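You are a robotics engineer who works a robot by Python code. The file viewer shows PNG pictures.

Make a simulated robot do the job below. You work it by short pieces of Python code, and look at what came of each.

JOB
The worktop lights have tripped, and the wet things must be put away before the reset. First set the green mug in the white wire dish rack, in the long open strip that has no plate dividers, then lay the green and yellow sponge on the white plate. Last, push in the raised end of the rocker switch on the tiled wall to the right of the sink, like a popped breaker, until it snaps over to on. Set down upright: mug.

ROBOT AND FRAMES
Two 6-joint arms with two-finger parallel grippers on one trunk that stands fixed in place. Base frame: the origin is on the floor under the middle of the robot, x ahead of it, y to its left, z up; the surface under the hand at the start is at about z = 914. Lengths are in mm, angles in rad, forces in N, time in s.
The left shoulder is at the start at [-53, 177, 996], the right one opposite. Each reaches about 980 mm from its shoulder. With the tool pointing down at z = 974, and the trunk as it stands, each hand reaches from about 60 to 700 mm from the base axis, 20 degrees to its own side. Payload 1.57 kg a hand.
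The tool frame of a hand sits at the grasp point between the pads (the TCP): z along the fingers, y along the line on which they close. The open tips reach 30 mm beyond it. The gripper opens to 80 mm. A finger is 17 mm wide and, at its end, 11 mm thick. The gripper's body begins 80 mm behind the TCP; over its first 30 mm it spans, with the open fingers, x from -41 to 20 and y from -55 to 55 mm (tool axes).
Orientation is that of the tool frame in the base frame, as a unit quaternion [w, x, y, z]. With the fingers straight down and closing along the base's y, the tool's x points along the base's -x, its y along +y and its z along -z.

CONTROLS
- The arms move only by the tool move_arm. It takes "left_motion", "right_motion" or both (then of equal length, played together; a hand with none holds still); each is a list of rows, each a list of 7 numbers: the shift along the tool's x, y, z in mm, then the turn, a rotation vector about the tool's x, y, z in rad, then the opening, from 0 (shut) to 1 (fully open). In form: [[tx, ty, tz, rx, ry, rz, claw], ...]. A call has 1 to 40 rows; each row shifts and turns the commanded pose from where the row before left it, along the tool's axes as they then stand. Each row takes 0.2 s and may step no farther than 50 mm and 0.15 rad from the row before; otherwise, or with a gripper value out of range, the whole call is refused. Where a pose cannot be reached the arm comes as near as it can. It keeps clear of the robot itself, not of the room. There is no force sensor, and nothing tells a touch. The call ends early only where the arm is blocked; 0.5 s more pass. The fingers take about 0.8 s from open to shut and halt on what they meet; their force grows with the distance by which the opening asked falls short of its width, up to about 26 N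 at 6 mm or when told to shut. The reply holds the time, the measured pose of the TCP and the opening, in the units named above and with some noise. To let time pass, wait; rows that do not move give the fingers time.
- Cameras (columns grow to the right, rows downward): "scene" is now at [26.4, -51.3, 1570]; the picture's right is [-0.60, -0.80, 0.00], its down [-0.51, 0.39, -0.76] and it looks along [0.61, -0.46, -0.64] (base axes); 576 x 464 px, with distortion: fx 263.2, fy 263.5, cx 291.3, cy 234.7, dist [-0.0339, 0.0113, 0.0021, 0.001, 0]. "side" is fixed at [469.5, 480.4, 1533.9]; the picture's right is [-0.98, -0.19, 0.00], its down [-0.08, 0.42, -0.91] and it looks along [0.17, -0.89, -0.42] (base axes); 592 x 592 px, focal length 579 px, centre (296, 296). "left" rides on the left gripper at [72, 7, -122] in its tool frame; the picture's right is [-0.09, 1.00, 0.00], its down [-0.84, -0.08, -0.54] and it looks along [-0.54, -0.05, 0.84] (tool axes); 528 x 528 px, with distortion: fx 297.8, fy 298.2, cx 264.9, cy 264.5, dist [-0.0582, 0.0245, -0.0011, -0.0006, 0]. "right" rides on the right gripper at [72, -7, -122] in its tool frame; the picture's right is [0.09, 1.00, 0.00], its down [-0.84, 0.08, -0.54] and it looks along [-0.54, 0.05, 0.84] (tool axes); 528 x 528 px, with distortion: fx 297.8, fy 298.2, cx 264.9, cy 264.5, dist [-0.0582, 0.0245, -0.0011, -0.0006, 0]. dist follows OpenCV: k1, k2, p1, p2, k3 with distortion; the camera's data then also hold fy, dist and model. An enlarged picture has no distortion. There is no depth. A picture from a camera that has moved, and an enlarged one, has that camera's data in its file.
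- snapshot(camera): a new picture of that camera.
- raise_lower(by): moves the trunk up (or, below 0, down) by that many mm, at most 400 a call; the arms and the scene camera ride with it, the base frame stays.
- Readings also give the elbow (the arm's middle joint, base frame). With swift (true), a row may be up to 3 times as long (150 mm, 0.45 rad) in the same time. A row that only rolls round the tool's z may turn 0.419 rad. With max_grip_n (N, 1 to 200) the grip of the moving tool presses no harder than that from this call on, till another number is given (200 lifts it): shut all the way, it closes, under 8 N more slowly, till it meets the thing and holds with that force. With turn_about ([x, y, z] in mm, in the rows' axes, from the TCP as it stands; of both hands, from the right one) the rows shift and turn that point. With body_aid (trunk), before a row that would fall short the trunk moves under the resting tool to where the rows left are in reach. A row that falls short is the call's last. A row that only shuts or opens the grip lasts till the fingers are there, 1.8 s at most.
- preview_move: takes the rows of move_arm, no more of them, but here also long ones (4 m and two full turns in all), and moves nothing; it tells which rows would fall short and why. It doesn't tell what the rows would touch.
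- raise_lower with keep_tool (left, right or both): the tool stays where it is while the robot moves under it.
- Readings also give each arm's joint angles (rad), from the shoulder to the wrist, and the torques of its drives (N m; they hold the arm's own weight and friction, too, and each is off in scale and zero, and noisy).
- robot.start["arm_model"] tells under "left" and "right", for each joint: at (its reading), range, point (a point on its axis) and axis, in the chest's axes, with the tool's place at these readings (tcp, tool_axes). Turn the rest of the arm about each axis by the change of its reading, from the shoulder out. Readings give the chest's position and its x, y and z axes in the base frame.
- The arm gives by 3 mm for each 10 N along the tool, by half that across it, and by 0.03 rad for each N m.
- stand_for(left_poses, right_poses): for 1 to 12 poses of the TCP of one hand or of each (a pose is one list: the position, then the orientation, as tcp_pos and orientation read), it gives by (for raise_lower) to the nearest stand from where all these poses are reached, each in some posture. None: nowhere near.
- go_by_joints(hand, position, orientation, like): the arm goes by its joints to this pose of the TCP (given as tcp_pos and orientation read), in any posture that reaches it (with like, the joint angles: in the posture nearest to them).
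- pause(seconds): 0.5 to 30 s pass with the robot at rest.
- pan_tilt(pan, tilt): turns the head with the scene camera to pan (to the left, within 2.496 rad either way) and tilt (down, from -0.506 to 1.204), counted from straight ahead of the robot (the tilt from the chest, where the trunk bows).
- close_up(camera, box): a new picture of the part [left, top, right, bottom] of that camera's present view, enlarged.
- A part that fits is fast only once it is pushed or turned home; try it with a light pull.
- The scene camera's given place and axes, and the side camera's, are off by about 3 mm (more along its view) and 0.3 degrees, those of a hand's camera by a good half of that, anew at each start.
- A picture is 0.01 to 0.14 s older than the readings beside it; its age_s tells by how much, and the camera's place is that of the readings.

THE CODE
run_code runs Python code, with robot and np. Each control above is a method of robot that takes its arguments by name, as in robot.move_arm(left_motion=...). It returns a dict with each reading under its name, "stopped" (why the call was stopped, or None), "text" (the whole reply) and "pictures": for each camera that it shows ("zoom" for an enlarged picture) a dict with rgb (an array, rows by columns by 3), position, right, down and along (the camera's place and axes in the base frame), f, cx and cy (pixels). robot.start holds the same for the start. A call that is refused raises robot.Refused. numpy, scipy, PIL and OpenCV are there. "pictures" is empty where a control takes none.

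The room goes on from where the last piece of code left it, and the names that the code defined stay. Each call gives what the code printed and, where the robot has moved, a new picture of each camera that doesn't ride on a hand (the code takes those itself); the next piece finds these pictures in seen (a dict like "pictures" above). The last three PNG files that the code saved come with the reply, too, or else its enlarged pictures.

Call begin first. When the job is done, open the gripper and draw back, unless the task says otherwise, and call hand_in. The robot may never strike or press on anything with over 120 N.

Request:
begin()

```text
The code runs in /workdir/runs/start0.
t: 0.0
left_tcp_pos: [349.8, -12.7, 1308.3]
left_orientation: [0.0, 0.0, 1.0, 0.0]
left_grip_width: 80.0
left_joint angles: [-0.527, 0.237, 0.0, 0.663, -0.07, 1.45, 0.532]
left_joint torques: [0.32, -13.66, -1.19, -7.75, -0.06, -0.13, 0.03]
left_elbow: [63.4, 137.5, 1315.2]
right_tcp_pos: [281.9, -303.5, 1335.3]
right_orientation: [0.001, 0.0, 1.0, 0.0]
right_grip_width: 79.9
right_joint angles: [0.466, -0.002, 0.0, 0.618, 0.063, 1.445, -0.469]
right_joint torques: [0.59, -8.59, 0.4, -6.4, 0.06, -0.03, 0.03]
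right_elbow: [-6.2, -174.9, 1334.2]
trunk travel left (down, up): [-278.0, 50.0]
chest position: [-82.8, -0.2, 999.6]
chest axes: [[0.9902, 0.0, -0.1393], [0.0, 1.0, 0.0], [0.1393, 0.0, 0.9902]]
head pan, tilt: [-0.648, 0.7]
at 0 s; pictures: scene, side
```

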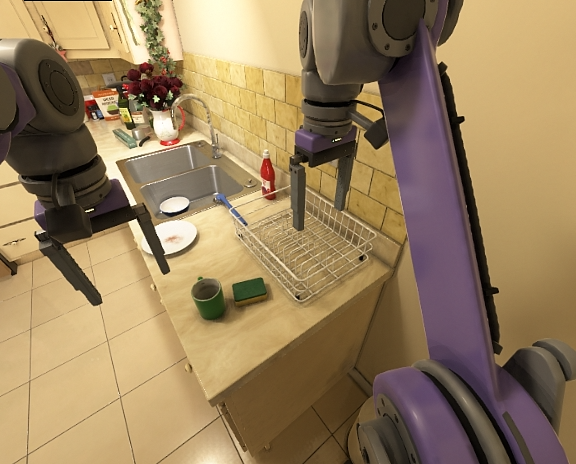

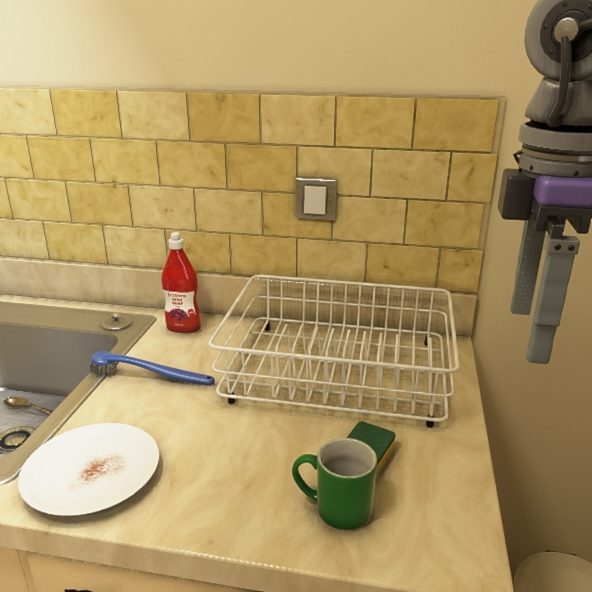

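```python
import json
print({k:(v if k!='pictures' else list(v)) for k,v in robot.start.items()})
from PIL import Image
def save(p,name,scale=1):
    im=Image.fromarray(np.asarray(p['rgb']).astype('uint8'))
    if scale!=1: im=im.resize((int(im.width*scale),int(im.height*scale)),Image.LANCZOS)
    im.save(name)
for k,p in robot.start['pictures'].items(): print(k,{a:b for a,b in p.items() if a!='rgb'})
z1=robot.close_up(camera='side',box=[190,230,480,450]);print(z1['text'])
z2=robot.close_up(camera='side',box=[266,150,366,250])
z3=robot.close_up(camera='scene',box=[180,170,400,340])
```

```text
{'stopped': None, 'text': 't: 0.0\nleft_tcp_pos: [349.8, -12.7, 1308.3]\nleft_orientation: [0.0, 0.0, 1.0, 0.0]\nleft_grip_width: 80.0\nleft_joint angles: [-0.527, 0.237, 0.0, 0.663, -0.07, 1.45, 0.532]\nleft_joint torques: [0.32, -13.66, -1.19, -7.75, -0.06, -0.13, 0.03]\nleft_elbow: [63.4, 137.5, 1315.2]\nright_tcp_pos: [281.9, -303.5, 1335.3]\nright_orientation: [0.001, 0.0, 1.0, 0.0]\nright_grip_width: 79.9\nright_joint angles: [0.466, -0.002, 0.0, 0.618, 0.063, 1.445, -0.469]\nright_joint torques: [0.59, -8.59, 0.4, -6.4, 0.06, -0.03, 0.03]\nright_elbow: [-6.2, -174.9, 1334.2]\ntrunk travel left (down, up): [-278.0, 50.0]\nchest position: [-82.8, -0.2, 999.6]\nchest axes: [[0.9902, 0.0, -0.1393], [0.0, 1.0, 0.0], [0.1393, 0.0, 0.9902]]\nhead pan, tilt: [-0.648, 0.7]', 't': 0.0, 'left_tcp_pos': [349.8, -12.7, 1308.3], 'left_orientation': [0.0, 0.0, 1.0, 0.0], 'left_grip_width': 80.0, 'left_joint angles': [-0.527, 0.237, 0.0, 0.663, -0.07, 1.45, 0.532], 'left_joint torques': [0.32, -13.66, -1.19, -7.75, -0.06, -0.13, 0.03], 'left_elbow': [63.4, 137.5, 1315.2], 'right_tcp_pos': [281.9, -303.5, 1335.3], 'right_orientation': [0.001, 0.0, 1.0, 0.0], 'right_grip_width': 79.9, 'right_joint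 angles': [0.466, -0.002, 0.0, 0.618, 0.063, 1.445, -0.469], 'right_joint torques': [0.59, -8.59, 0.4, -6.4, 0.06, -0.03, 0.03], 'right_elbow': [-6.2, -174.9, 1334.2], 'trunk travel left (down, up)': [-278.0, 50.0], 'chest position': [-82.8, -0.2, 999.6], 'chest axes': [[0.9902, 0.0, -0.1393], [0.0, 1.0, 0.0], [0.1393, 0.0, 0.9902]], 'head pan, tilt': [-0.648, 0.7], 'pictures': ['scene', 'right', 'left', 'side'], 'arm_model': {'left': {'at': [-0.52744, 0.23806, 0.0, 0.66253, -0.07069, 1.45002, 0.53163], 'range': [[-2.25147, 2.25147], [-0.90757, 1.46608], [0.0, 0.0], [0.48869, 2.9147], [-2.86234, 2.86234], [-2.00713, 2.00713], [-3.00197, 3.00197]], 'point': [[30.0, 176.6, -161.9], [30.0, 176.6, 0.0], [51.0, 164.3, 100.1], [100.0, 135.8, 333.5], [268.3, 37.7, 583.3], [354.8, -12.6, 583.3], [363.8, -12.6, 518.9]], 'axis': [[0.0, 0.0, 1.0], [0.0, 0.0, 0.0], [0.0, 0.0, 0.0], [0.0, 0.0, 0.0], [-0.8641, 0.5033, 0.0], [0.5021, 0.8619, 0.0706], [-0.1393, 0.0001, 0.9903]], 'slides': [False, False, False, False, False, False, False], 'tcp': [385.4, -12.6, 365.4], 'tool_axes': [[-0.9903, 0.0, -0.1393], [0.0, 1.0, -0.0001], [0.1393, -0.0001, -0.9903]]}, 'right': {'at': [0.46548, -0.00192, 0.0, 0.61732, 0.06301, 1.44531, -0.46932], 'range': [[-2.25147, 2.25147], [-0.90757, 1.46608], [0.0, 0.0], [0.48869, 2.9147], [-2.86234, 2.86234], [-2.00713, 2.00713], [-3.00197, 3.00197]], 'point': [[30.0, -176.6, -161.9], [30.0, -176.6, 0.0], [29.8, -176.5, 103.0], [29.4, -176.3, 343.2], [193.3, -258.6, 601.5], [282.6, -303.5, 601.5], [291.7, -303.5, 537.2]], 'axis': [[0.0, 0.0, -1.0], [0.0, 0.0, 0.0], [0.0, 0.0, 0.0], [0.0, 0.0, 0.0], [0.8936, -0.4489, 0.0], [0.448, 0.8918, 0.063], [0.1398, -0.0003, -0.9902]], 'slides': [False, False, False, False, False, False, False], 'tcp': [313.4, -303.5, 383.7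], 'tool_axes': [[-0.9902, 0.0001, -0.1398], [0.0002, 1.0, -0.0003], [0.1398, -0.0003, -0.9902]]}}}
scene {'position': array([  26.4,  -51.3, 1570. ]), 'right': array([-0.6032, -0.7976,  0.    ]), 'down': array([-0.5141,  0.3888, -0.7646]), 'along': array([ 0.6098, -0.4612, -0.6445]), 'f': 263.2, 'cx': 291.3, 'cy': 234.7, 'fy': 263.5, 'dist': array([-0.0339,  0.0113,  0.0021,  0.001 ,  0.    ]), 'model': 'radial', 'age_s': 0.108}
right {'position': array([ 209.3, -310.1, 1458.2]), 'right': array([-0.0923,  0.9958,  0.0011]), 'down': array([0.8366, 0.077 , 0.5423]), 'along': array([ 0.5399,  0.051 , -0.8401]), 'f': 297.8, 'cx': 264.9, 'cy': 264.5, 'fy': 298.2, 'dist': array([-0.0582,  0.0245, -0.0011, -0.0006,  0.    ]), 'model': 'radial', 'age_s': 0.088}
left {'position': array([ 279.7,   -6.4, 1430.2]), 'right': array([9.270e-02, 9.956e-01, 3.000e-04]), 'down': array([ 0.8361, -0.0781,  0.5429]), 'along': array([ 0.5406, -0.0501, -0.8398]), 'f': 297.8, 'cx': 264.9, 'cy': 264.5, 'fy': 298.2, 'dist': array([-0.0582,  0.0245, -0.0011, -0.0006,  0.    ]), 'model': 'radial', 'age_s': 0.098}
side {'position': array([ 469.5,  480.4, 1533.9]), 'right': array([-0.9821, -0.1884,  0.    ]), 'down': array([-0.0799,  0.4164, -0.9057]), 'along': array([ 0.1706, -0.8894, -0.424 ]), 'f': 578.8, 'cx': 296.0, 'cy': 296.0, 'age_s': 0.088}
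2.04 times; it has an f, cx and cy of its own
at 0 s; pictures: 002_zoom.png, 003_zoom.png, 004_zoom.png
```

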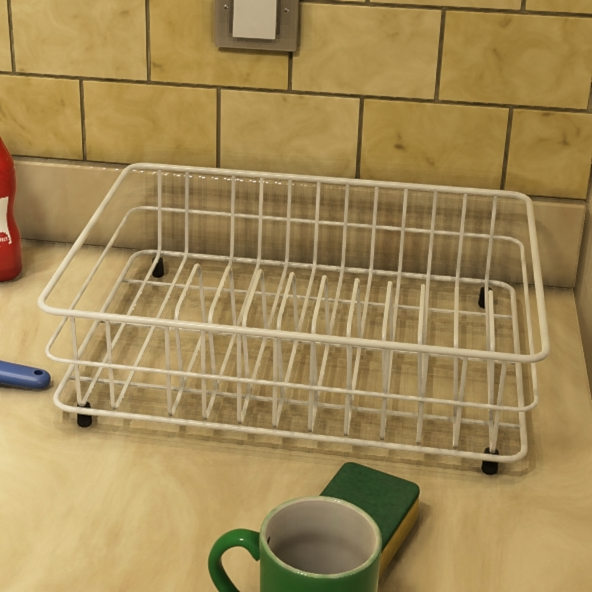

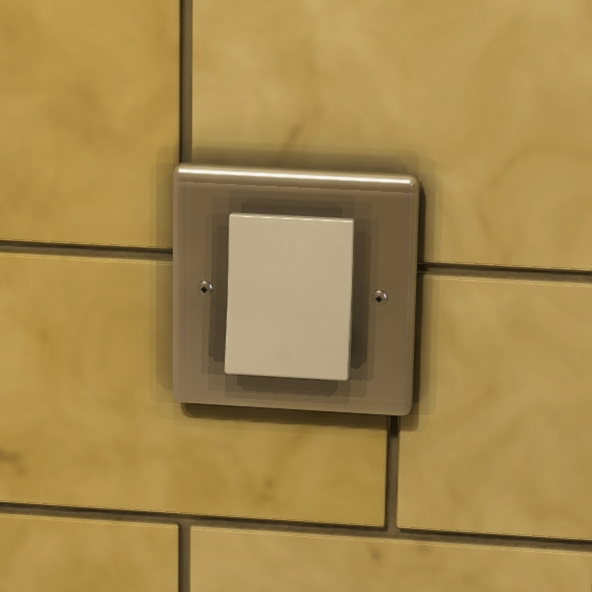

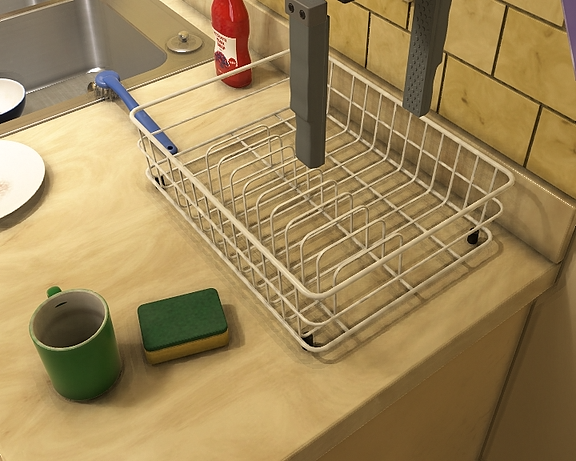

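```python
import cv2
from scipy.spatial.transform import Rotation as Rot
np.set_printoptions(precision=3,suppress=True)
def ray(p,u,v):
    K=np.array([[p['f'],0,p['cx']],[0,p.get('fy',p['f']),p['cy']],[0,0,1.]])
    d=p.get('dist',None)
    if d is None: d=np.zeros(5)
    n=cv2.undistortPoints(np.array([[[u,v]]],float),K,np.array(d,float))[0,0]
    r=n[0]*np.array(p['right'])+n[1]*np.array(p['down'])+np.array(p['along'])
    return np.array(p['position'],float),r/np.linalg.norm(r)
def onz(p,u,v,z):
    o,r=ray(p,u,v); return o+r*(z-o[2])/r[2]
def ony(p,u,v,y):
    o,r=ray(p,u,v); return o+r*(y-o[1])/r[1]
def proj(p,X):
    X=np.atleast_2d(np.array(X,float))-np.array(p['position'])
    c=np.stack([X@p['right'],X@p['down'],X@p['along']],1)
    K=np.array([[p['f'],0,p['cx']],[0,p.get('fy',p['f']),p['cy']],[0,0,1.]])
    d=p.get('dist',None)
    if d is None: d=np.zeros(5)
    return cv2.projectPoints(c,np.zeros(3),np.zeros(3),K,np.array(d,float))[0][:,0]
def tri(obs):
    A=np.zeros((3,3));b=np.zeros(3);rs=[]
    for p,u,v in obs:
        o,r=ray(p,u,v);M=np.eye(3)-np.outer(r,r);A+=M;b+=M@o;rs.append((o,M))
    X=np.linalg.solve(A,b)
    return X,[round(float(np.linalg.norm(M@(X-o))),1) for o,M in rs]
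S0=robot.start['pictures']
Z1=z1['pictures']['zoom'];Z2=z2['pictures']['zoom'];Z3=z3['pictures']['zoom']
save(S0['left'],'l.png',1.5);save(S0['right'],'r.png',1.5)
print('mug rim',tri([(Z1,320,537),(Z3,69,319)]))
print('foot near right',tri([(Z1,490,468),(Z3,306,343)]))
print('foot near left',tri([(Z1,84,423),(Z3,159,184)]))
print('foot far right',tri([(Z1,483,304),(Z3,473,240)]))
for nm,u,v in [('plate',90,470),('mugbase',345,510),('counter corner wall',473,337),('sink',156,317)]:
    print(nm,onz(S0['side'],u,v,914))
```

```text
mug rim (array([ 518.254, -135.949, 1005.269]), [0.4, 0.4])
foot near right (array([ 396.827, -352.064,  916.95 ]), [1.6, 1.6])
foot near left (array([ 750.699, -354.473,  913.772]), [2.0, 2.0])
foot far right (array([ 397.61 , -638.709,  911.596]), [0.1, 0.1])
plate [ 911.2   -140.296  914.   ]
mugbase [ 516.81  -133.397  914.   ]
counter corner wall [ 297.57  -684.737  914.   ]
sink [1019.373 -644.067  914.   ]
at 0 s; pictures: l.png, r.png
```

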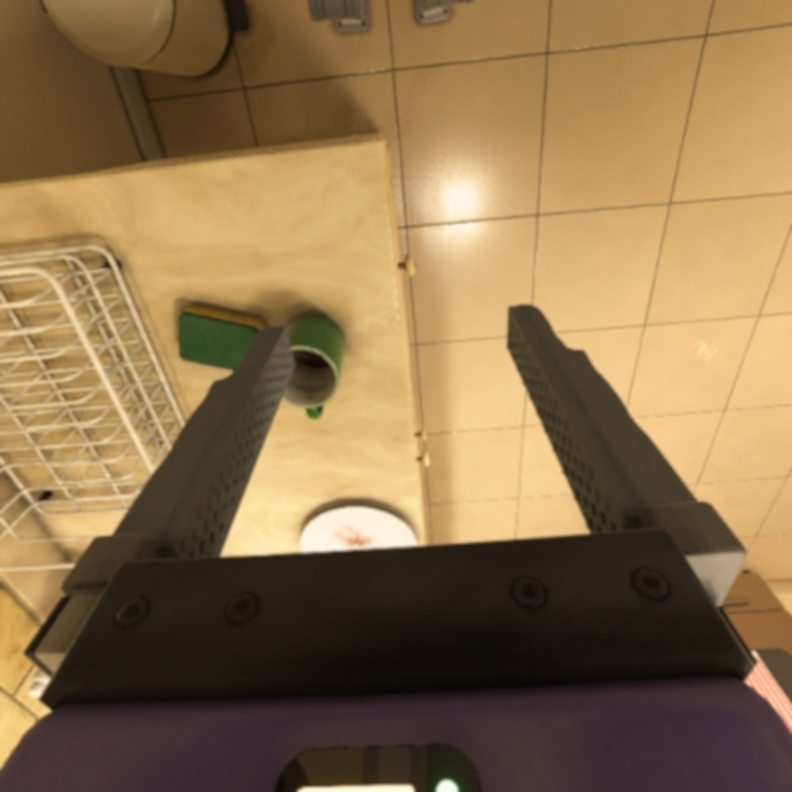

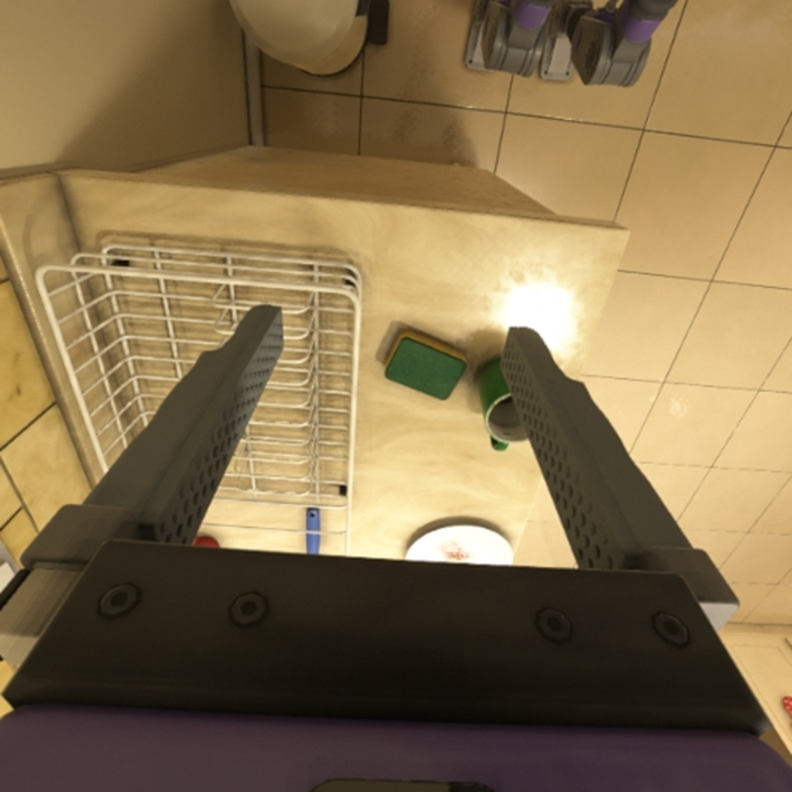

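```python
a=robot.close_up(camera='side',box=[280,410,410,540]);A1=a['pictures']['zoom']
a=robot.close_up(camera='scene',box=[180,250,280,330]);A2=a['pictures']['zoom']
a=robot.close_up(camera='side',box=[0,380,180,560]);A3=a['pictures']['zoom']
```

```text
at 0 s; pictures: 005_zoom.png, 006_zoom.png, 007_zoom.png
```

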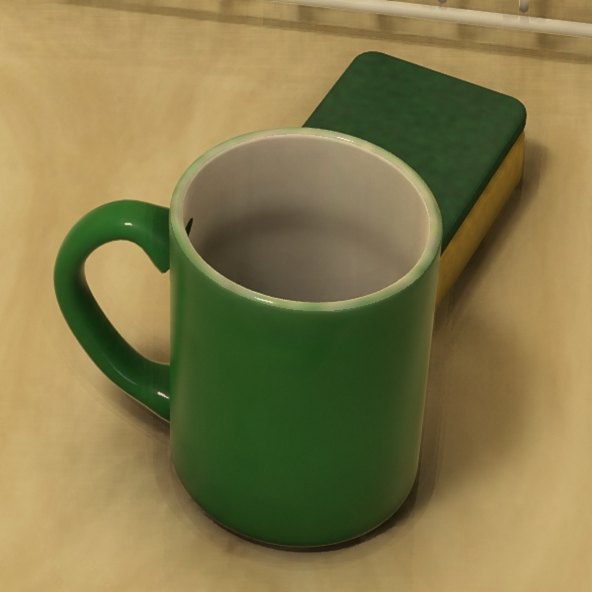

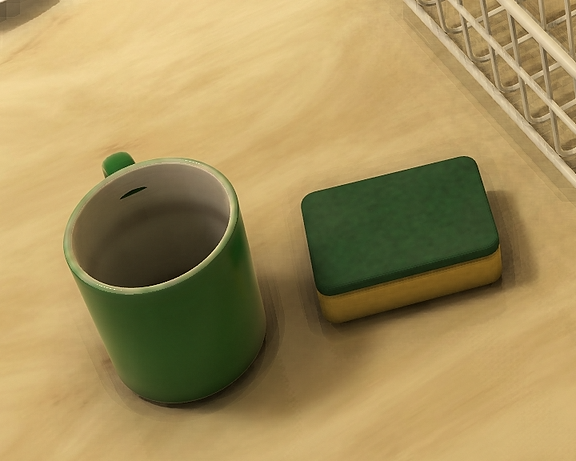

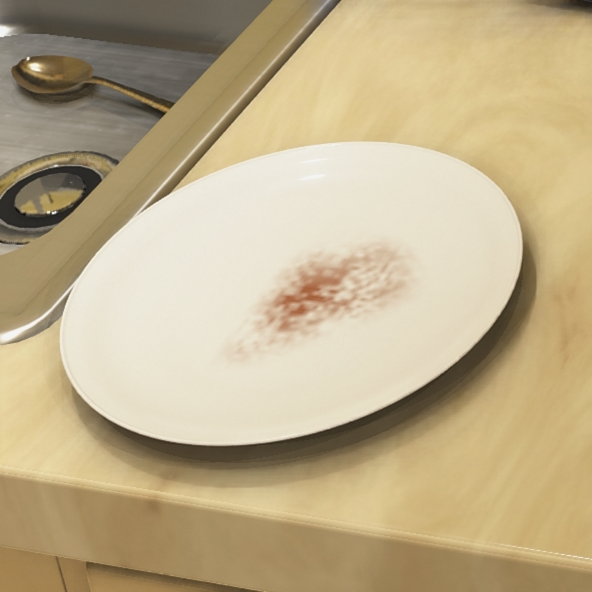

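```python
from scipy.optimize import least_squares
def fitcirc(obs,x0,fixz=None):
    def res(x):
        z=x[2] if fixz is None else fixz
        r=[]
        for p,pts in obs:
            for u,v in pts:
                X=onz(p,u,v,z); r.append(np.hypot(*(X[:2]-x[:2]))-x[3])
        return r
    s=least_squares(res,x0); return s.x,np.std(s.fun)
rimA1=[(169,212),(200,158),(290,127),(380,148),(430,190),(442,230),(410,282),(320,312),(240,298),(185,255)]
rimA2=[(64,245),(85,197),(130,165),(175,157),(220,175),(238,207),(225,248),(180,281),(130,294),(85,281)]
print(fitcirc([(A1,rimA1),(A2,rimA2)],[518,-136,1005,40]))
for z in (914,):
  print([onz(A1,u,v,z) for u,v in [(300,549),(200,512),(400,508)]],[onz(A2,u,v,z) for u,v in [(175,404),(240,378),(135,393)]])
print('sponge far r',tri([(A1,524,106),(A2,498,247)]))
print('sponge far l',tri([(A1,368,52),(A2,472,157)]))
for z in (942,946):
  print(z,[onz(A2,u,v,z) for u,v in [(300,197),(474,154),(500,250),(319,294)]])
print('handle',tri([(A1,120,203),(A2,117,156)]))
a=robot.close_up(camera='scene',box=[125,195,215,275]);A4=a['pictures']['zoom']
pl=[(60,335),(100,245),(200,178),(360,141),(470,166),(523,245),(480,340),(370,411),(230,446),(100,416)]
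for z in (925,930,935): print(z,fitcirc([(A3,pl)],[900,-140,z,100],z))
```

```text
(array([ 518.306, -136.346, 1006.091,   39.811]), np.float64(0.6878193475065154))
[array([511.513, -97.103, 914.   ]), array([ 542.769, -105.499,  914.   ]), array([ 483.538, -118.445,  914.   ])] [array([ 487.621, -114.966,  914.   ]), array([ 481.733, -146.668,  914.   ]), array([ 505.183, -101.775,  914.   ])]
sponge far r (array([ 453.932, -282.805,  940.932]), [0.5, 0.5])
sponge far l (array([ 511.228, -303.173,  941.987]), [0.6, 0.6])
942 [array([ 543.442, -216.01 ,  942.   ]), array([ 512.997, -305.588,  942.   ]), array([ 450.448, -281.828,  942.   ]), array([ 482.328, -195.032,  942.   ])]
946 [array([ 540.149, -214.961,  946.   ]), array([ 509.898, -303.968,  946.   ]), array([ 447.748, -280.36 ,  946.   ]), array([ 479.424, -194.116,  946.   ])]
handle (array([ 574.341, -140.501,  998.495]), [0.5, 0.5])
925 (array([ 909.099, -140.94 ,  925.   ,  102.176]), np.float64(0.7447817258034221))
930 (array([ 905.49 , -135.838,  919.984,  101.337]), np.float64(0.7386659217333589))
935 (array([ 901.88 , -130.736,  944.326,  100.498]), np.float64(0.7325501250639295))
at 0 s; pictures: 008_zoom.png
```

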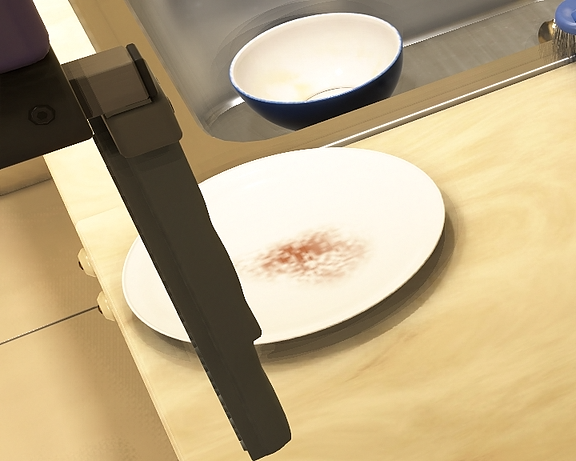

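```python
pl4=[(122,280),(200,184),(270,155),(335,147),(410,163),(445,210),(420,263),(350,316),(290,339),(180,339),(140,320)]
print('plate',fitcirc([(A3,pl),(A4,pl4)],[900,-140,930,100]))
# rack top rim corners
for nm,a,b in [('near right',(543,358),(308,298)),('far right',(528,196),(514,181)),('near left',(42,306),(131,112))]:
    print(nm,tri([(Z1,*a),(Z3,*b)]))
def quat(R):
    q=Rot.from_matrix(R).as_quat(); return [float(q[3]),float(q[0]),float(q[1]),float(q[2])]
def mat(q): return Rot.from_quat([q[1],q[2],q[3],q[0]]).as_matrix()
RD=np.diag([-1.,1,-1])
def Rz(d): return Rot.from_euler('z',d,degrees=True).as_matrix()
def Ry(d): return Rot.from_euler('y',d,degrees=True).as_matrix()
def Rx(d): return Rot.from_euler('x',d,degrees=True).as_matrix()
def ori(yaw=0,tilt=0,roll=0):
    # tilt: fingers lean outward (toward heading yaw); roll about tool z
    return Rz(yaw)@Ry(-tilt)@RD@Rz(roll)
print(ori(0,30)[:,2])
for h in('left','right'):
  for t in (0,15,30,45,60,75):
    for x in (860,900):
      r=robot.stand_for(**{h+'_poses':[[x,-135,945]+quat(ori(0,t))]})
      print(h,t,x,r['text'][:150])
```

```text
plate (array([ 906.27 , -137.214,  928.239,  100.836]), np.float64(1.187505199023073))
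near right (array([ 368.404, -330.25 , 1041.085]), [0.5, 0.5])
far right (array([ 364.615, -642.5  , 1037.461]), [0.7, 0.7])
near left (array([ 776.935, -342.638, 1035.132]), [0.3, 0.3])
[ 0.5    0.    -0.866]
left 0 860 by: None
left 0 900 by: None
left 15 860 by: None
left 15 900 by: None
left 30 860 by: None
left 30 900 by: None
left 45 860 by: None
left 45 900 by: None
left 60 860 by: None
left 60 900 by: None
left 75 860 by: None
left 75 900 by: None
right 0 860 by: None
right 0 900 by: None
right 15 860 by: None
right 15 900 by: None
right 30 860 by: None
right 30 900 by: None
right 45 860 by: None
right 45 900 by: None
right 60 860 by: None
right 60 900 by: None
right 75 860 by: 0.0
right 75 900 by: None
at 0 s; pictures: scene, side
```

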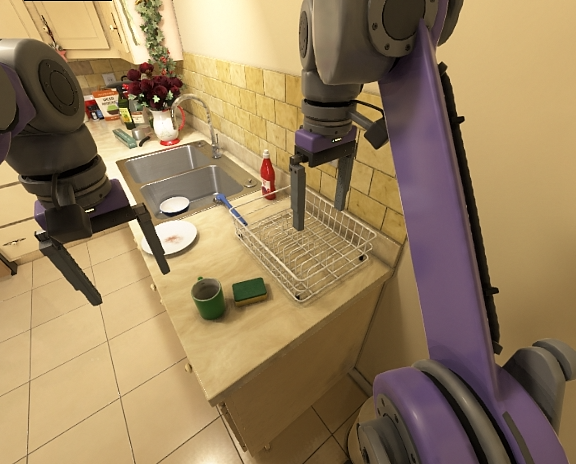

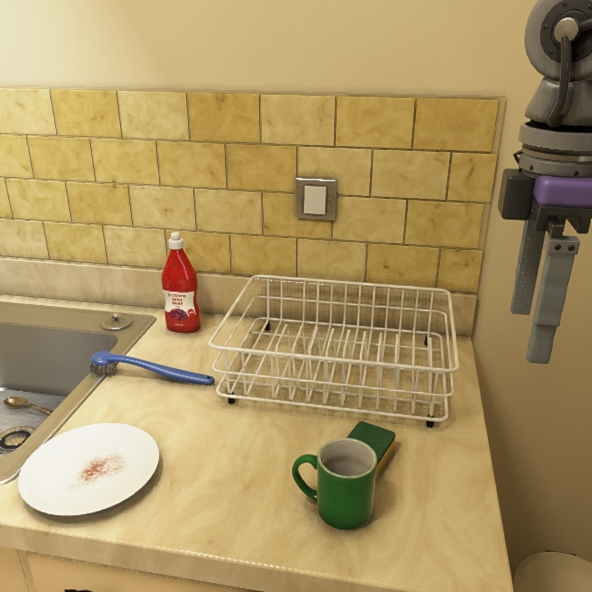

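```python
import time
def sf(h,poses):
    r=robot.stand_for(**{h+'_poses':[list(map(float,p))+quat(R) for p,R in poses]})
    return r.get('by')
r=robot.stand_for(right_poses=[[860,-135,945]+quat(ori(0,75))]);print(r)
t0=time.time()
for t in (0,20,40,50,60,70,80,90):
    for z in (950,):
        lo,hi=600,1000
        for i in range(6):
            m=(lo+hi)/2
            b=sf('right',[([m,-140,z],ori(0,t))])
            if b is None: hi=m
            else: lo=m;bb=b
        print(t,z,lo,bb)
print(time.time()-t0)
```

```text
{'stopped': None, 'text': 'by: 0.0', 'by': 0.0, 'pictures': {}}
0 950 643.75 0.0
20 950 718.75 0.0
40 950 793.75 0.0
50 950 825.0 0.0
60 950 850.0 0.0
70 950 868.75 0.0
80 950 881.25 0.0
90 950 881.25 0.0
6.464865684509277
at 0 s; pictures: scene, side
```

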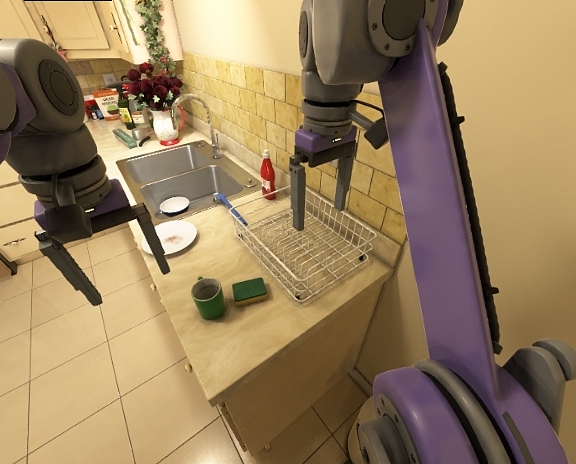

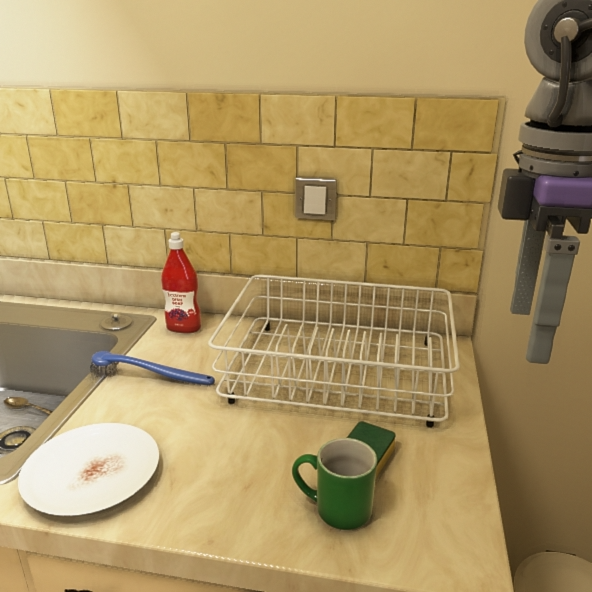

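```python
ST=dict(robot.start)
GR={'left':1.0,'right':1.0}
def upd(r):
    for k,v in r.items():
        if k not in('pictures','text'): ST[k]=v
    return r
def pose(h): return np.array(ST[h+'_tcp_pos'],float),mat(ST[h+'_orientation'])
def mkrows(p0,R0,wps,g,step=30,rstep=0.12):
    rows=[]
    for p1,R1 in wps:
        p1=np.array(p1,float)
        rv=Rot.from_matrix(R0.T@R1).as_rotvec()
        n=int(max(1,np.ceil(np.linalg.norm(p1-p0)/step),np.ceil(np.linalg.norm(rv)/rstep)))
        Rc=R0.copy()
        for i in range(n):
            rows.append([*map(float,Rc.T@((p1-p0)/n)),*map(float,rv/n),float(g)])
            Rc=Rc@Rot.from_rotvec(rv/n).as_matrix()
        p0,R0=p1,R1
    return rows
def show(h):
    p,R=pose(h)
    print(h,'t',ST['t'],'p',p,'z',R[:,2],'y',R[:,1],'w',ST[h+'_grip_width'],'\n  q',ST[h+'_joint angles'],'tau',ST[h+'_joint torques'],'elb',ST[h+'_elbow'],'chest',ST['chest position'],'stop',ST.get('stopped'))
def prev(h,wps,step=30,rstep=0.12,g=None):
    p0,R0=pose(h)
    r=robot.preview_move(**{h+'_motion':mkrows(p0,R0,wps,GR[h] if g is None else g,step,rstep)})
    print('PREVIEW',r['text']);return r
def go(h,wps,g=None,step=30,rstep=0.12,quiet=False,**kw):
    if g is not None: GR[h]=g
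    p0,R0=pose(h)
    rows=mkrows(p0,R0,wps,GR[h],step,rstep)
    for i in range(0,len(rows),40):
        r=upd(robot.move_arm(**{h+'_motion':rows[i:i+40]},**kw))
        if r['stopped']: print('STOPPED',r['text']);break
    if not quiet:
        show(h);p,R=pose(h);print('  err',p-np.array(wps[-1][0]),np.degrees(Rot.from_matrix(R@wps[-1][1].T).as_rotvec()))
    return r
def grip(h,g,n=1,**kw):
    GR[h]=g
    r=upd(robot.move_arm(**{h+'_motion':[[0,0,0,0,0,0,g]]*n},**kw));show(h);return r
def snap(c): 
    r=robot.snapshot(camera=c);return r['pictures'][c]
def zoom(c,box): return robot.close_up(camera=c,box=[int(b) for b in box])['pictures']['zoom']
def zat(c,X,half):
    p=snap(c);u,v=proj(p,X)[0];H,W=p['rgb'].shape[:2]
    u=np.clip(u,half,W-half);v=np.clip(v,half,H-half)
    return zoom(c,[u-half,v-half,u+half,v+half])
prev('left',[([250,220,1300],RD)])
r=go('left',[([250,220,1300],RD)],step=40);print(r['text'],list(r['pictures']))
prev('right',[([478,-136,1200],ori(-90))])
```

```text
PREVIEW every row is in reach
left t 2.0 p [ 249.5  220.7 1298.4] z [ 0.  0. -1.] y [0. 1. 0.] w 80.0 
  q [0.194, -0.262, 0.0, 0.766, 0.03, 1.433, -0.197] tau [0.61, -4.94, -0.74, -8.58, -0.18, -0.07, -0.04] elb [-94.2, 159.2, 1334.6] chest [-82.7, -0.3, 999.6] stop None
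  err [-0.5  0.7 -1.6] [0. 0. 0.]
t: 2.0
left_tcp_pos: [249.5, 220.7, 1298.4]
left_orientation: [0.0, 0.0, 1.0, 0.0]
left_grip_width: 80.0
left_joint angles: [0.194, -0.262, 0.0, 0.766, 0.03, 1.433, -0.197]
left_joint torques: [0.61, -4.94, -0.74, -8.58, -0.18, -0.07, -0.04]
left_elbow: [-94.2, 159.2, 1334.6]
right_tcp_pos: [282.1, -303.7, 1335.2]
right_orientation: [0.001, 0.0, 1.0, 0.0]
right_grip_width: 79.9
right_joint angles: [0.466, -0.002, 0.0, 0.618, 0.063, 1.445, -0.469]
right_joint torques: [0.41, -9.12, 0.17, -6.21, -0.01, -0.08, 0.05]
right_elbow: [-6.2, -174.9, 1334.2]
left joints allow a turn about the tool's z of: [2.793, -3.142]
trunk travel left (down, up): [-278.0, 50.0]
chest position: [-82.7, -0.3, 999.6]
chest axes: [[0.9902, 0.0001, -0.1394], [0.0, 1.0, 0.0001], [0.1394, -0.0001, 0.9902]]
head pan, tilt: [-0.648, 0.7] []
PREVIEW every row is in reach
at 2 s; pictures: scene, side
```

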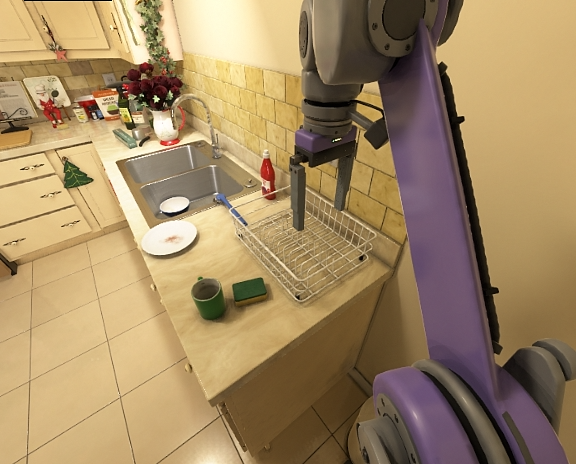

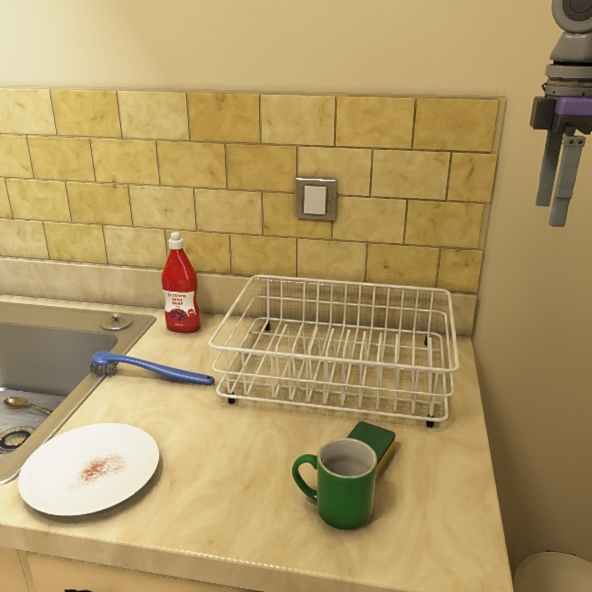

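```python
w=[([460,-530,1190],ori(-90))]
prev('right',w)
go('right',w,step=35)
H1=snap('right');save(H1,'h1.png',1.6)
H1z=zoom('right',[120,0,420,300]);save(H1z,'h1z.png',1.6)
```

```text
PREVIEW right hand would fall short: row 13, 14 (row 13: the arm is stretched; short by 17.0 mm and 0.087 rad; no clear posture reaches the last pose from here; it does with the tool turned by [0.0, -0.262, 0.0] rad about the base axes; with body_aid the robot looks for a place from which the rows are in reach)
right t 5.1 p [ 434.9 -501.7 1207.8] z [ 0.  0. -1.] y [0.983 0.183 0.   ] w 79.9 
  q [0.656, 0.721, 0.0, 0.721, 0.087, 1.461, 0.724] tau [1.62, -20.2, 0.28, -6.68, 0.09, -0.15, -0.01] elb [160.7, -315.2, 1225.4] chest [-83.2, 0.3, 999.6] stop None
  err [-25.1  28.3  17.8] [ 0.    0.   10.55]
at 5 s; pictures: scene, side, h1.png, h1z.png
```

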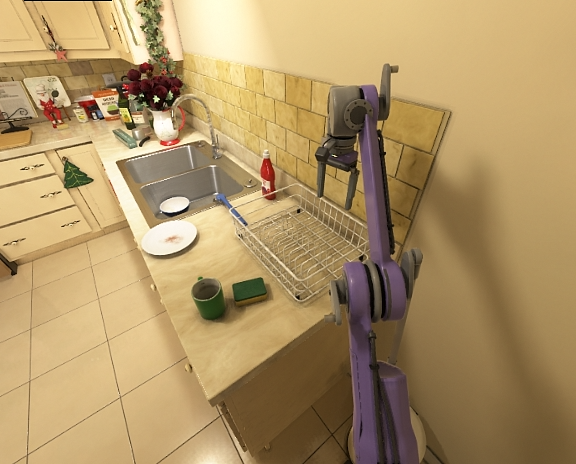

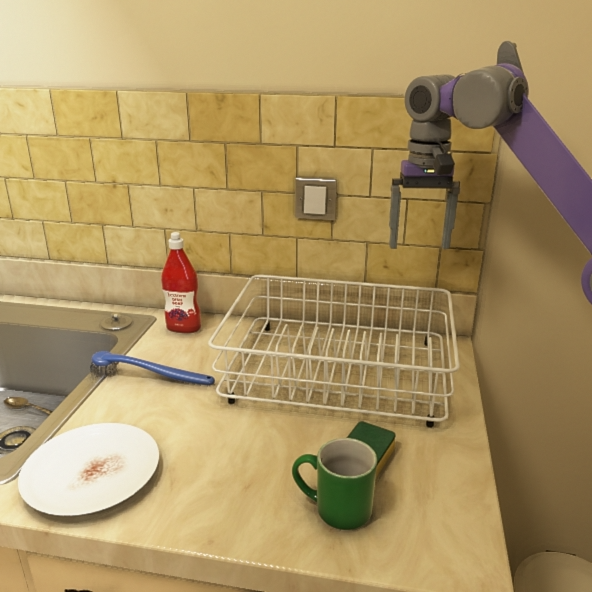

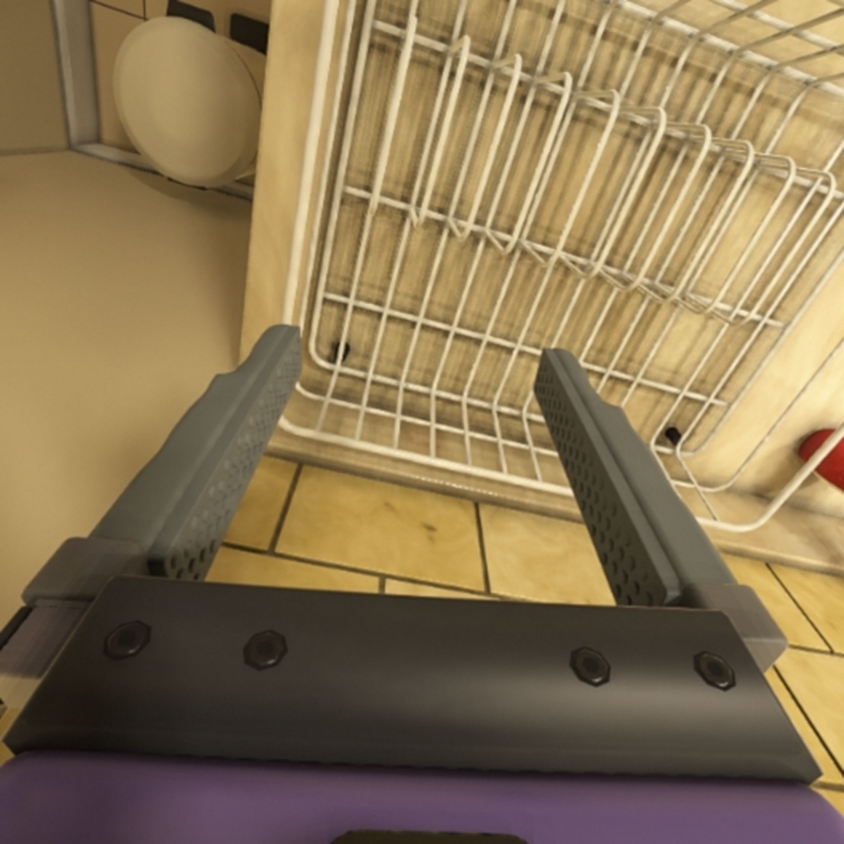

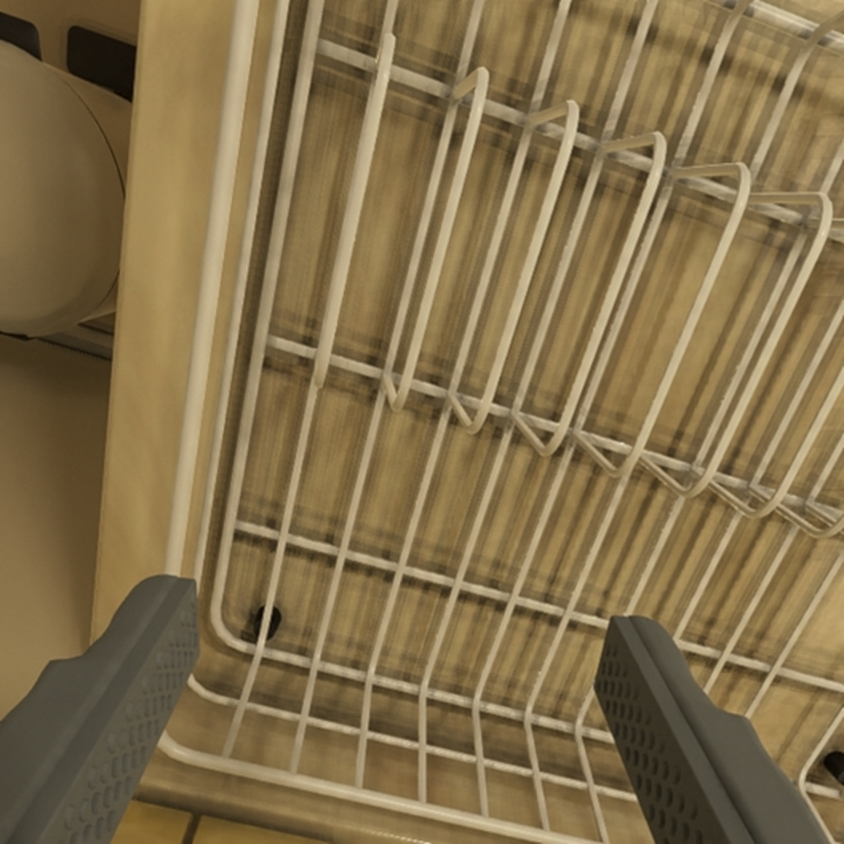

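```python
s=1.6
for z in (930,935):
  print(z)
  for nm,pts in [('div foot',[(320,357),(387,377),(452,398),(515,416),(577,436)]),('mid',[(284,538),(343,555),(401,570),(458,585),(515,601),(570,614)]),('back',[(258,652),(314,665),(371,678),(424,690),(477,703),(529,714)]),('div top-near',[(382,68),(456,95),(530,122)])]:
    print(nm,[onz(H1z,u/s,v/s,z)[:2].round(1).tolist() for u,v in pts])
B1=zoom('scene',[270,200,380,290]);save(B1,'b1.png',1.6)
B2=zoom('side',[340,275,460,395]);save(B2,'b2.png',1.6)
```

```text
930
div foot [[392.9, -492.6], [424.1, -492.4], [455.3, -492.9], [485.9, -492.3], [517.2, -492.8]]
mid [[393.5, -579.0], [424.2, -579.5], [454.9, -579.1], [485.7, -578.9], [517.4, -579.2], [548.2, -578.2]]
back [[392.1, -645.7], [423.3, -645.1], [455.7, -644.4], [486.4, -643.6], [517.8, -643.5], [548.8, -642.3]]
div top-near [[394.0, -387.7], [423.7, -387.7], [454.3, -387.7]]
935
div foot [[393.2, -491.9], [424.0, -491.7], [454.8, -492.1], [485.1, -491.6], [515.9, -492.0]]
mid [[393.8, -577.2], [424.1, -577.7], [454.4, -577.3], [484.9, -577.1], [516.2, -577.4], [546.5, -576.4]]
back [[392.4, -643.0], [423.3, -642.5], [455.2, -641.8], [485.5, -641.0], [516.5, -640.9], [547.2, -639.7]]
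div top-near [[394.2, -388.3], [423.6, -388.3], [453.8, -388.3]]
at 5 s; pictures: b1.png, b2.png
```

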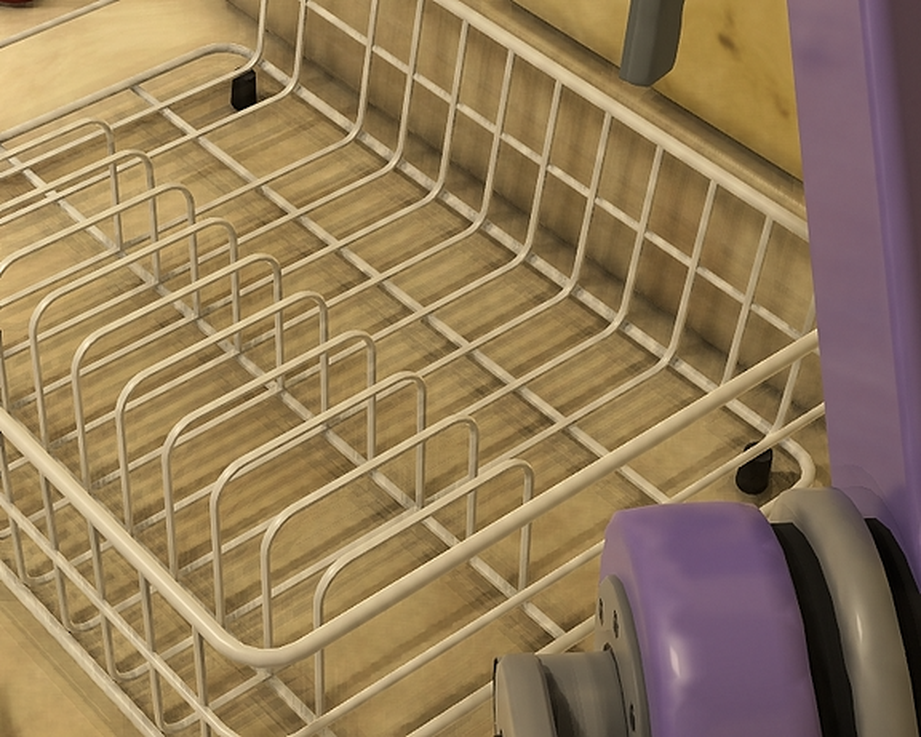

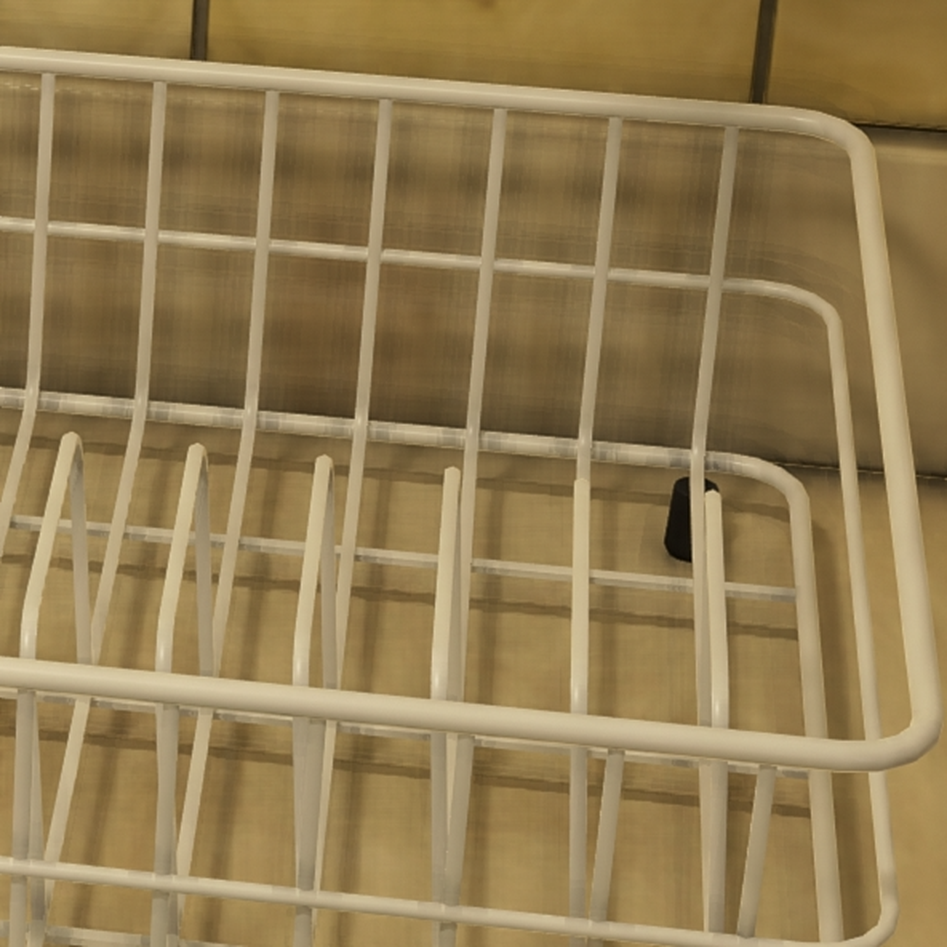

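```python
mids=[(284,538),(343,555),(401,570),(458,585),(515,601),(570,614)]
for u,v in mids:
    X=onz(H1z,u/s,v/s,933);print(X,proj(B1,X)*s,proj(B2,X)*s)
```

```text
[ 393.635 -577.88   933.   ] [[670.652 514.521]] [[710.339 589.126]]
[ 424.157 -578.403  933.   ] [[617.26 471.61]] [[590.464 576.896]]
[ 454.62  -578.046  933.   ] [[564.684 431.411]] [[471.856 566.468]]
[ 485.229 -577.822  933.   ] [[514.173 392.489]] [[353.681 555.823]]
[ 516.683 -578.12   933.   ] [[465.197 353.593]] [[233.423 543.993]]
[ 547.195 -577.116  933.   ] [[417.409 318.471]] [[117.354 535.008]]
at 5 s; pictures: none, as the robot has not moved
```

```python
for h,b1,b2 in zip(mids[1:],[(617,468),(568,428),(519,390),(472,352),(424,317)],[(582,575),(466,565),(346,553),(230,540),(112,530)]):
    print(tri([(H1z,h[0]/s,h[1]/s),(B1,b1[0]/s,b1[1]/s),(B2,b2[0]/s,b2[1]/s)]))
print('rim back', [tri([(H1z,a[0]/s,a[1]/s),(B2,b[0]/s,b[1]/s)]) for a,b in [((227,762),(731,118)),((294,778),(616,108)),((358,793),(500,98))]])
def reach(h,poses):
    # pose-by-pose check at the present trunk height
    return [sf(h,[p]) for p in poses]
for x in (455,486,517):
  for tilt in (0,15,25):
    print(x,tilt,reach('right',[([x-37,-567,z],ori(-90,tilt)) for z in (1010,1150,1170)]), reach('right',[([x-37,-567,z],Rz(-90)@Rx(tilt)@RD) for z in (1010,1150,1170)]))
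print((Rz(-90)@Rx(15)@RD)[:,2])
```

```text
(array([ 425.229, -578.7  ,  933.39 ]), [1.2, 0.6, 1.1])
(array([ 455.214, -579.103,  932.948]), [1.1, 1.3, 0.9])
(array([ 485.94 , -579.418,  932.528]), [1.4, 1.5, 1.3])
(array([ 516.704, -579.79 ,  932.829]), [1.5, 1.8, 1.0])
(array([ 547.506, -578.906,  932.751]), [1.6, 1.8, 1.4])
rim back [(array([ 395.993, -646.085, 1036.206]), [1.0, 1.0]), (array([ 425.836, -646.603, 1036.208]), [0.9, 0.9]), (array([ 455.648, -647.15 , 1036.082]), [1.3, 1.3])]
455 0 [0.0, 0.0, None] [0.0, 0.0, None]
455 15 [0.0, 0.0, 0.0] [0.0, 0.0, 0.0]
455 25 [0.0, 0.0, 0.0] [0.0, 0.0, 0.0]
486 0 [0.0, None, None] [0.0, None, None]
486 15 [0.0, 0.0, 0.0] [0.0, 0.0, 0.0]
486 25 [0.0, 0.0, 0.0] [0.0, 0.0, 0.0]
517 0 [0.0, None, None] [0.0, None, None]
517 15 [0.0, None, None] [0.0, 0.0, None]
517 25 [0.0, 0.0, 0.0] [0.0, 0.0, 0.0]
[ 0.259  0.    -0.966]
at 5 s; pictures: scene, side
```

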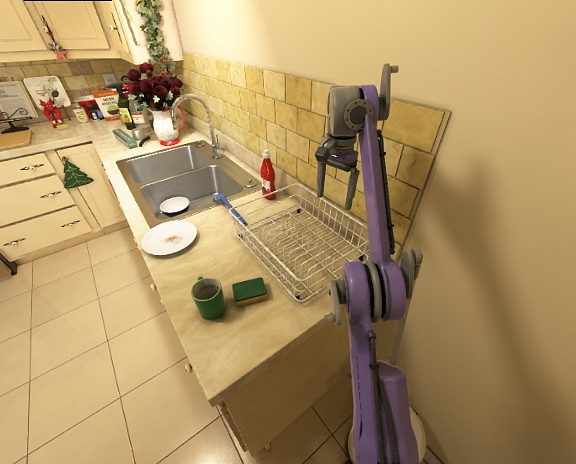

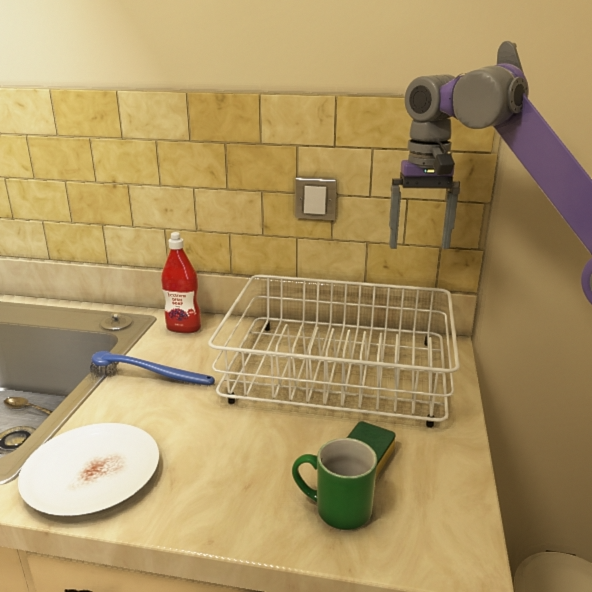

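```python
def safego(h,wps,**kw):
    p0,R0=pose(h)
    rows=mkrows(p0,R0,wps,kw.get('g',GR[h]) if kw.get('g') is not None else GR[h],kw.get('step',30),kw.get('rstep',0.12))
    r=robot.preview_move(**{h+'_motion':rows[:40]})
    if 'every row is in reach' not in r['text']:
        print('NOT MOVED',r['text']);return None
    return go(h,wps,**kw)
RM=ori(-90)
safego('right',[([470,-250,1190],RM),([480.8,-136.3,1075],RM)],g=0.5)
H2=snap('right');save(H2,'h2.png',1.6)
M1=zat('side',[500,-136,1010],70);
```

```text
STOPPED t: 9.2
left_tcp_pos: [250.3, 221.5, 1298.4]
left_orientation: [0.0, 0.0, 1.0, 0.0]
left_grip_width: 80.0
left_joint angles: [0.206, -0.073, 0.0, 0.471, 0.037, 1.401, -0.208]
left_joint torques: [0.58, -7.63, -0.93, -6.94, -0.07, -0.12, -0.06]
left_elbow: [-33.5, 171.5, 1280.9]
right_tcp_pos: [484.0, -218.2, 1157.3]
right_orientation: [-0.02, 0.707, 0.706, -0.018]
right_grip_width: 39.9
right_joint angles: [0.089, 0.77, 0.0, 0.471, 0.012, 1.454, 1.482]
right_joint torques: [0.44, -20.4, 0.04, -5.83, 0.09, -0.02, -0.01]
right_elbow: [207.8, -199.8, 1139.9]
right joints allow a turn about the tool's z of: [1.396, -4.363]
trunk travel left (down, up): [-224.0, 104.0]
chest position: [-98.2, -0.7, 944.7]
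chest axes: [[0.9849, 0.0, -0.1729], [0.0, 1.0, 0.0], [0.1729, 0.0, 0.9849]]
head pan, tilt: [-0.648, 0.7]
stopped in row 15 (right hand): the arm was blocked; the commanded pose is now the measured one
right t 9.2 p [ 484.  -218.2 1157.3] z [-0.054  0.003 -0.999] y [ 0.999 -0.001 -0.054] w 39.9 
  q [0.089, 0.77, 0.0, 0.471, 0.012, 1.454, 1.482] tau [0.44, -20.4, 0.04, -5.83, 0.09, -0.02, -0.01] elb [207.8, -199.8, 1139.9] chest [-98.2, -0.7, 944.7] stop stopped in row 15 (right hand): the arm was blocked; the commanded pose is now the measured one
  err [  3.2 -81.9  82.3] [ 0.162  3.081 -0.081]
at 9 s; pictures: scene, side, h2.png
```

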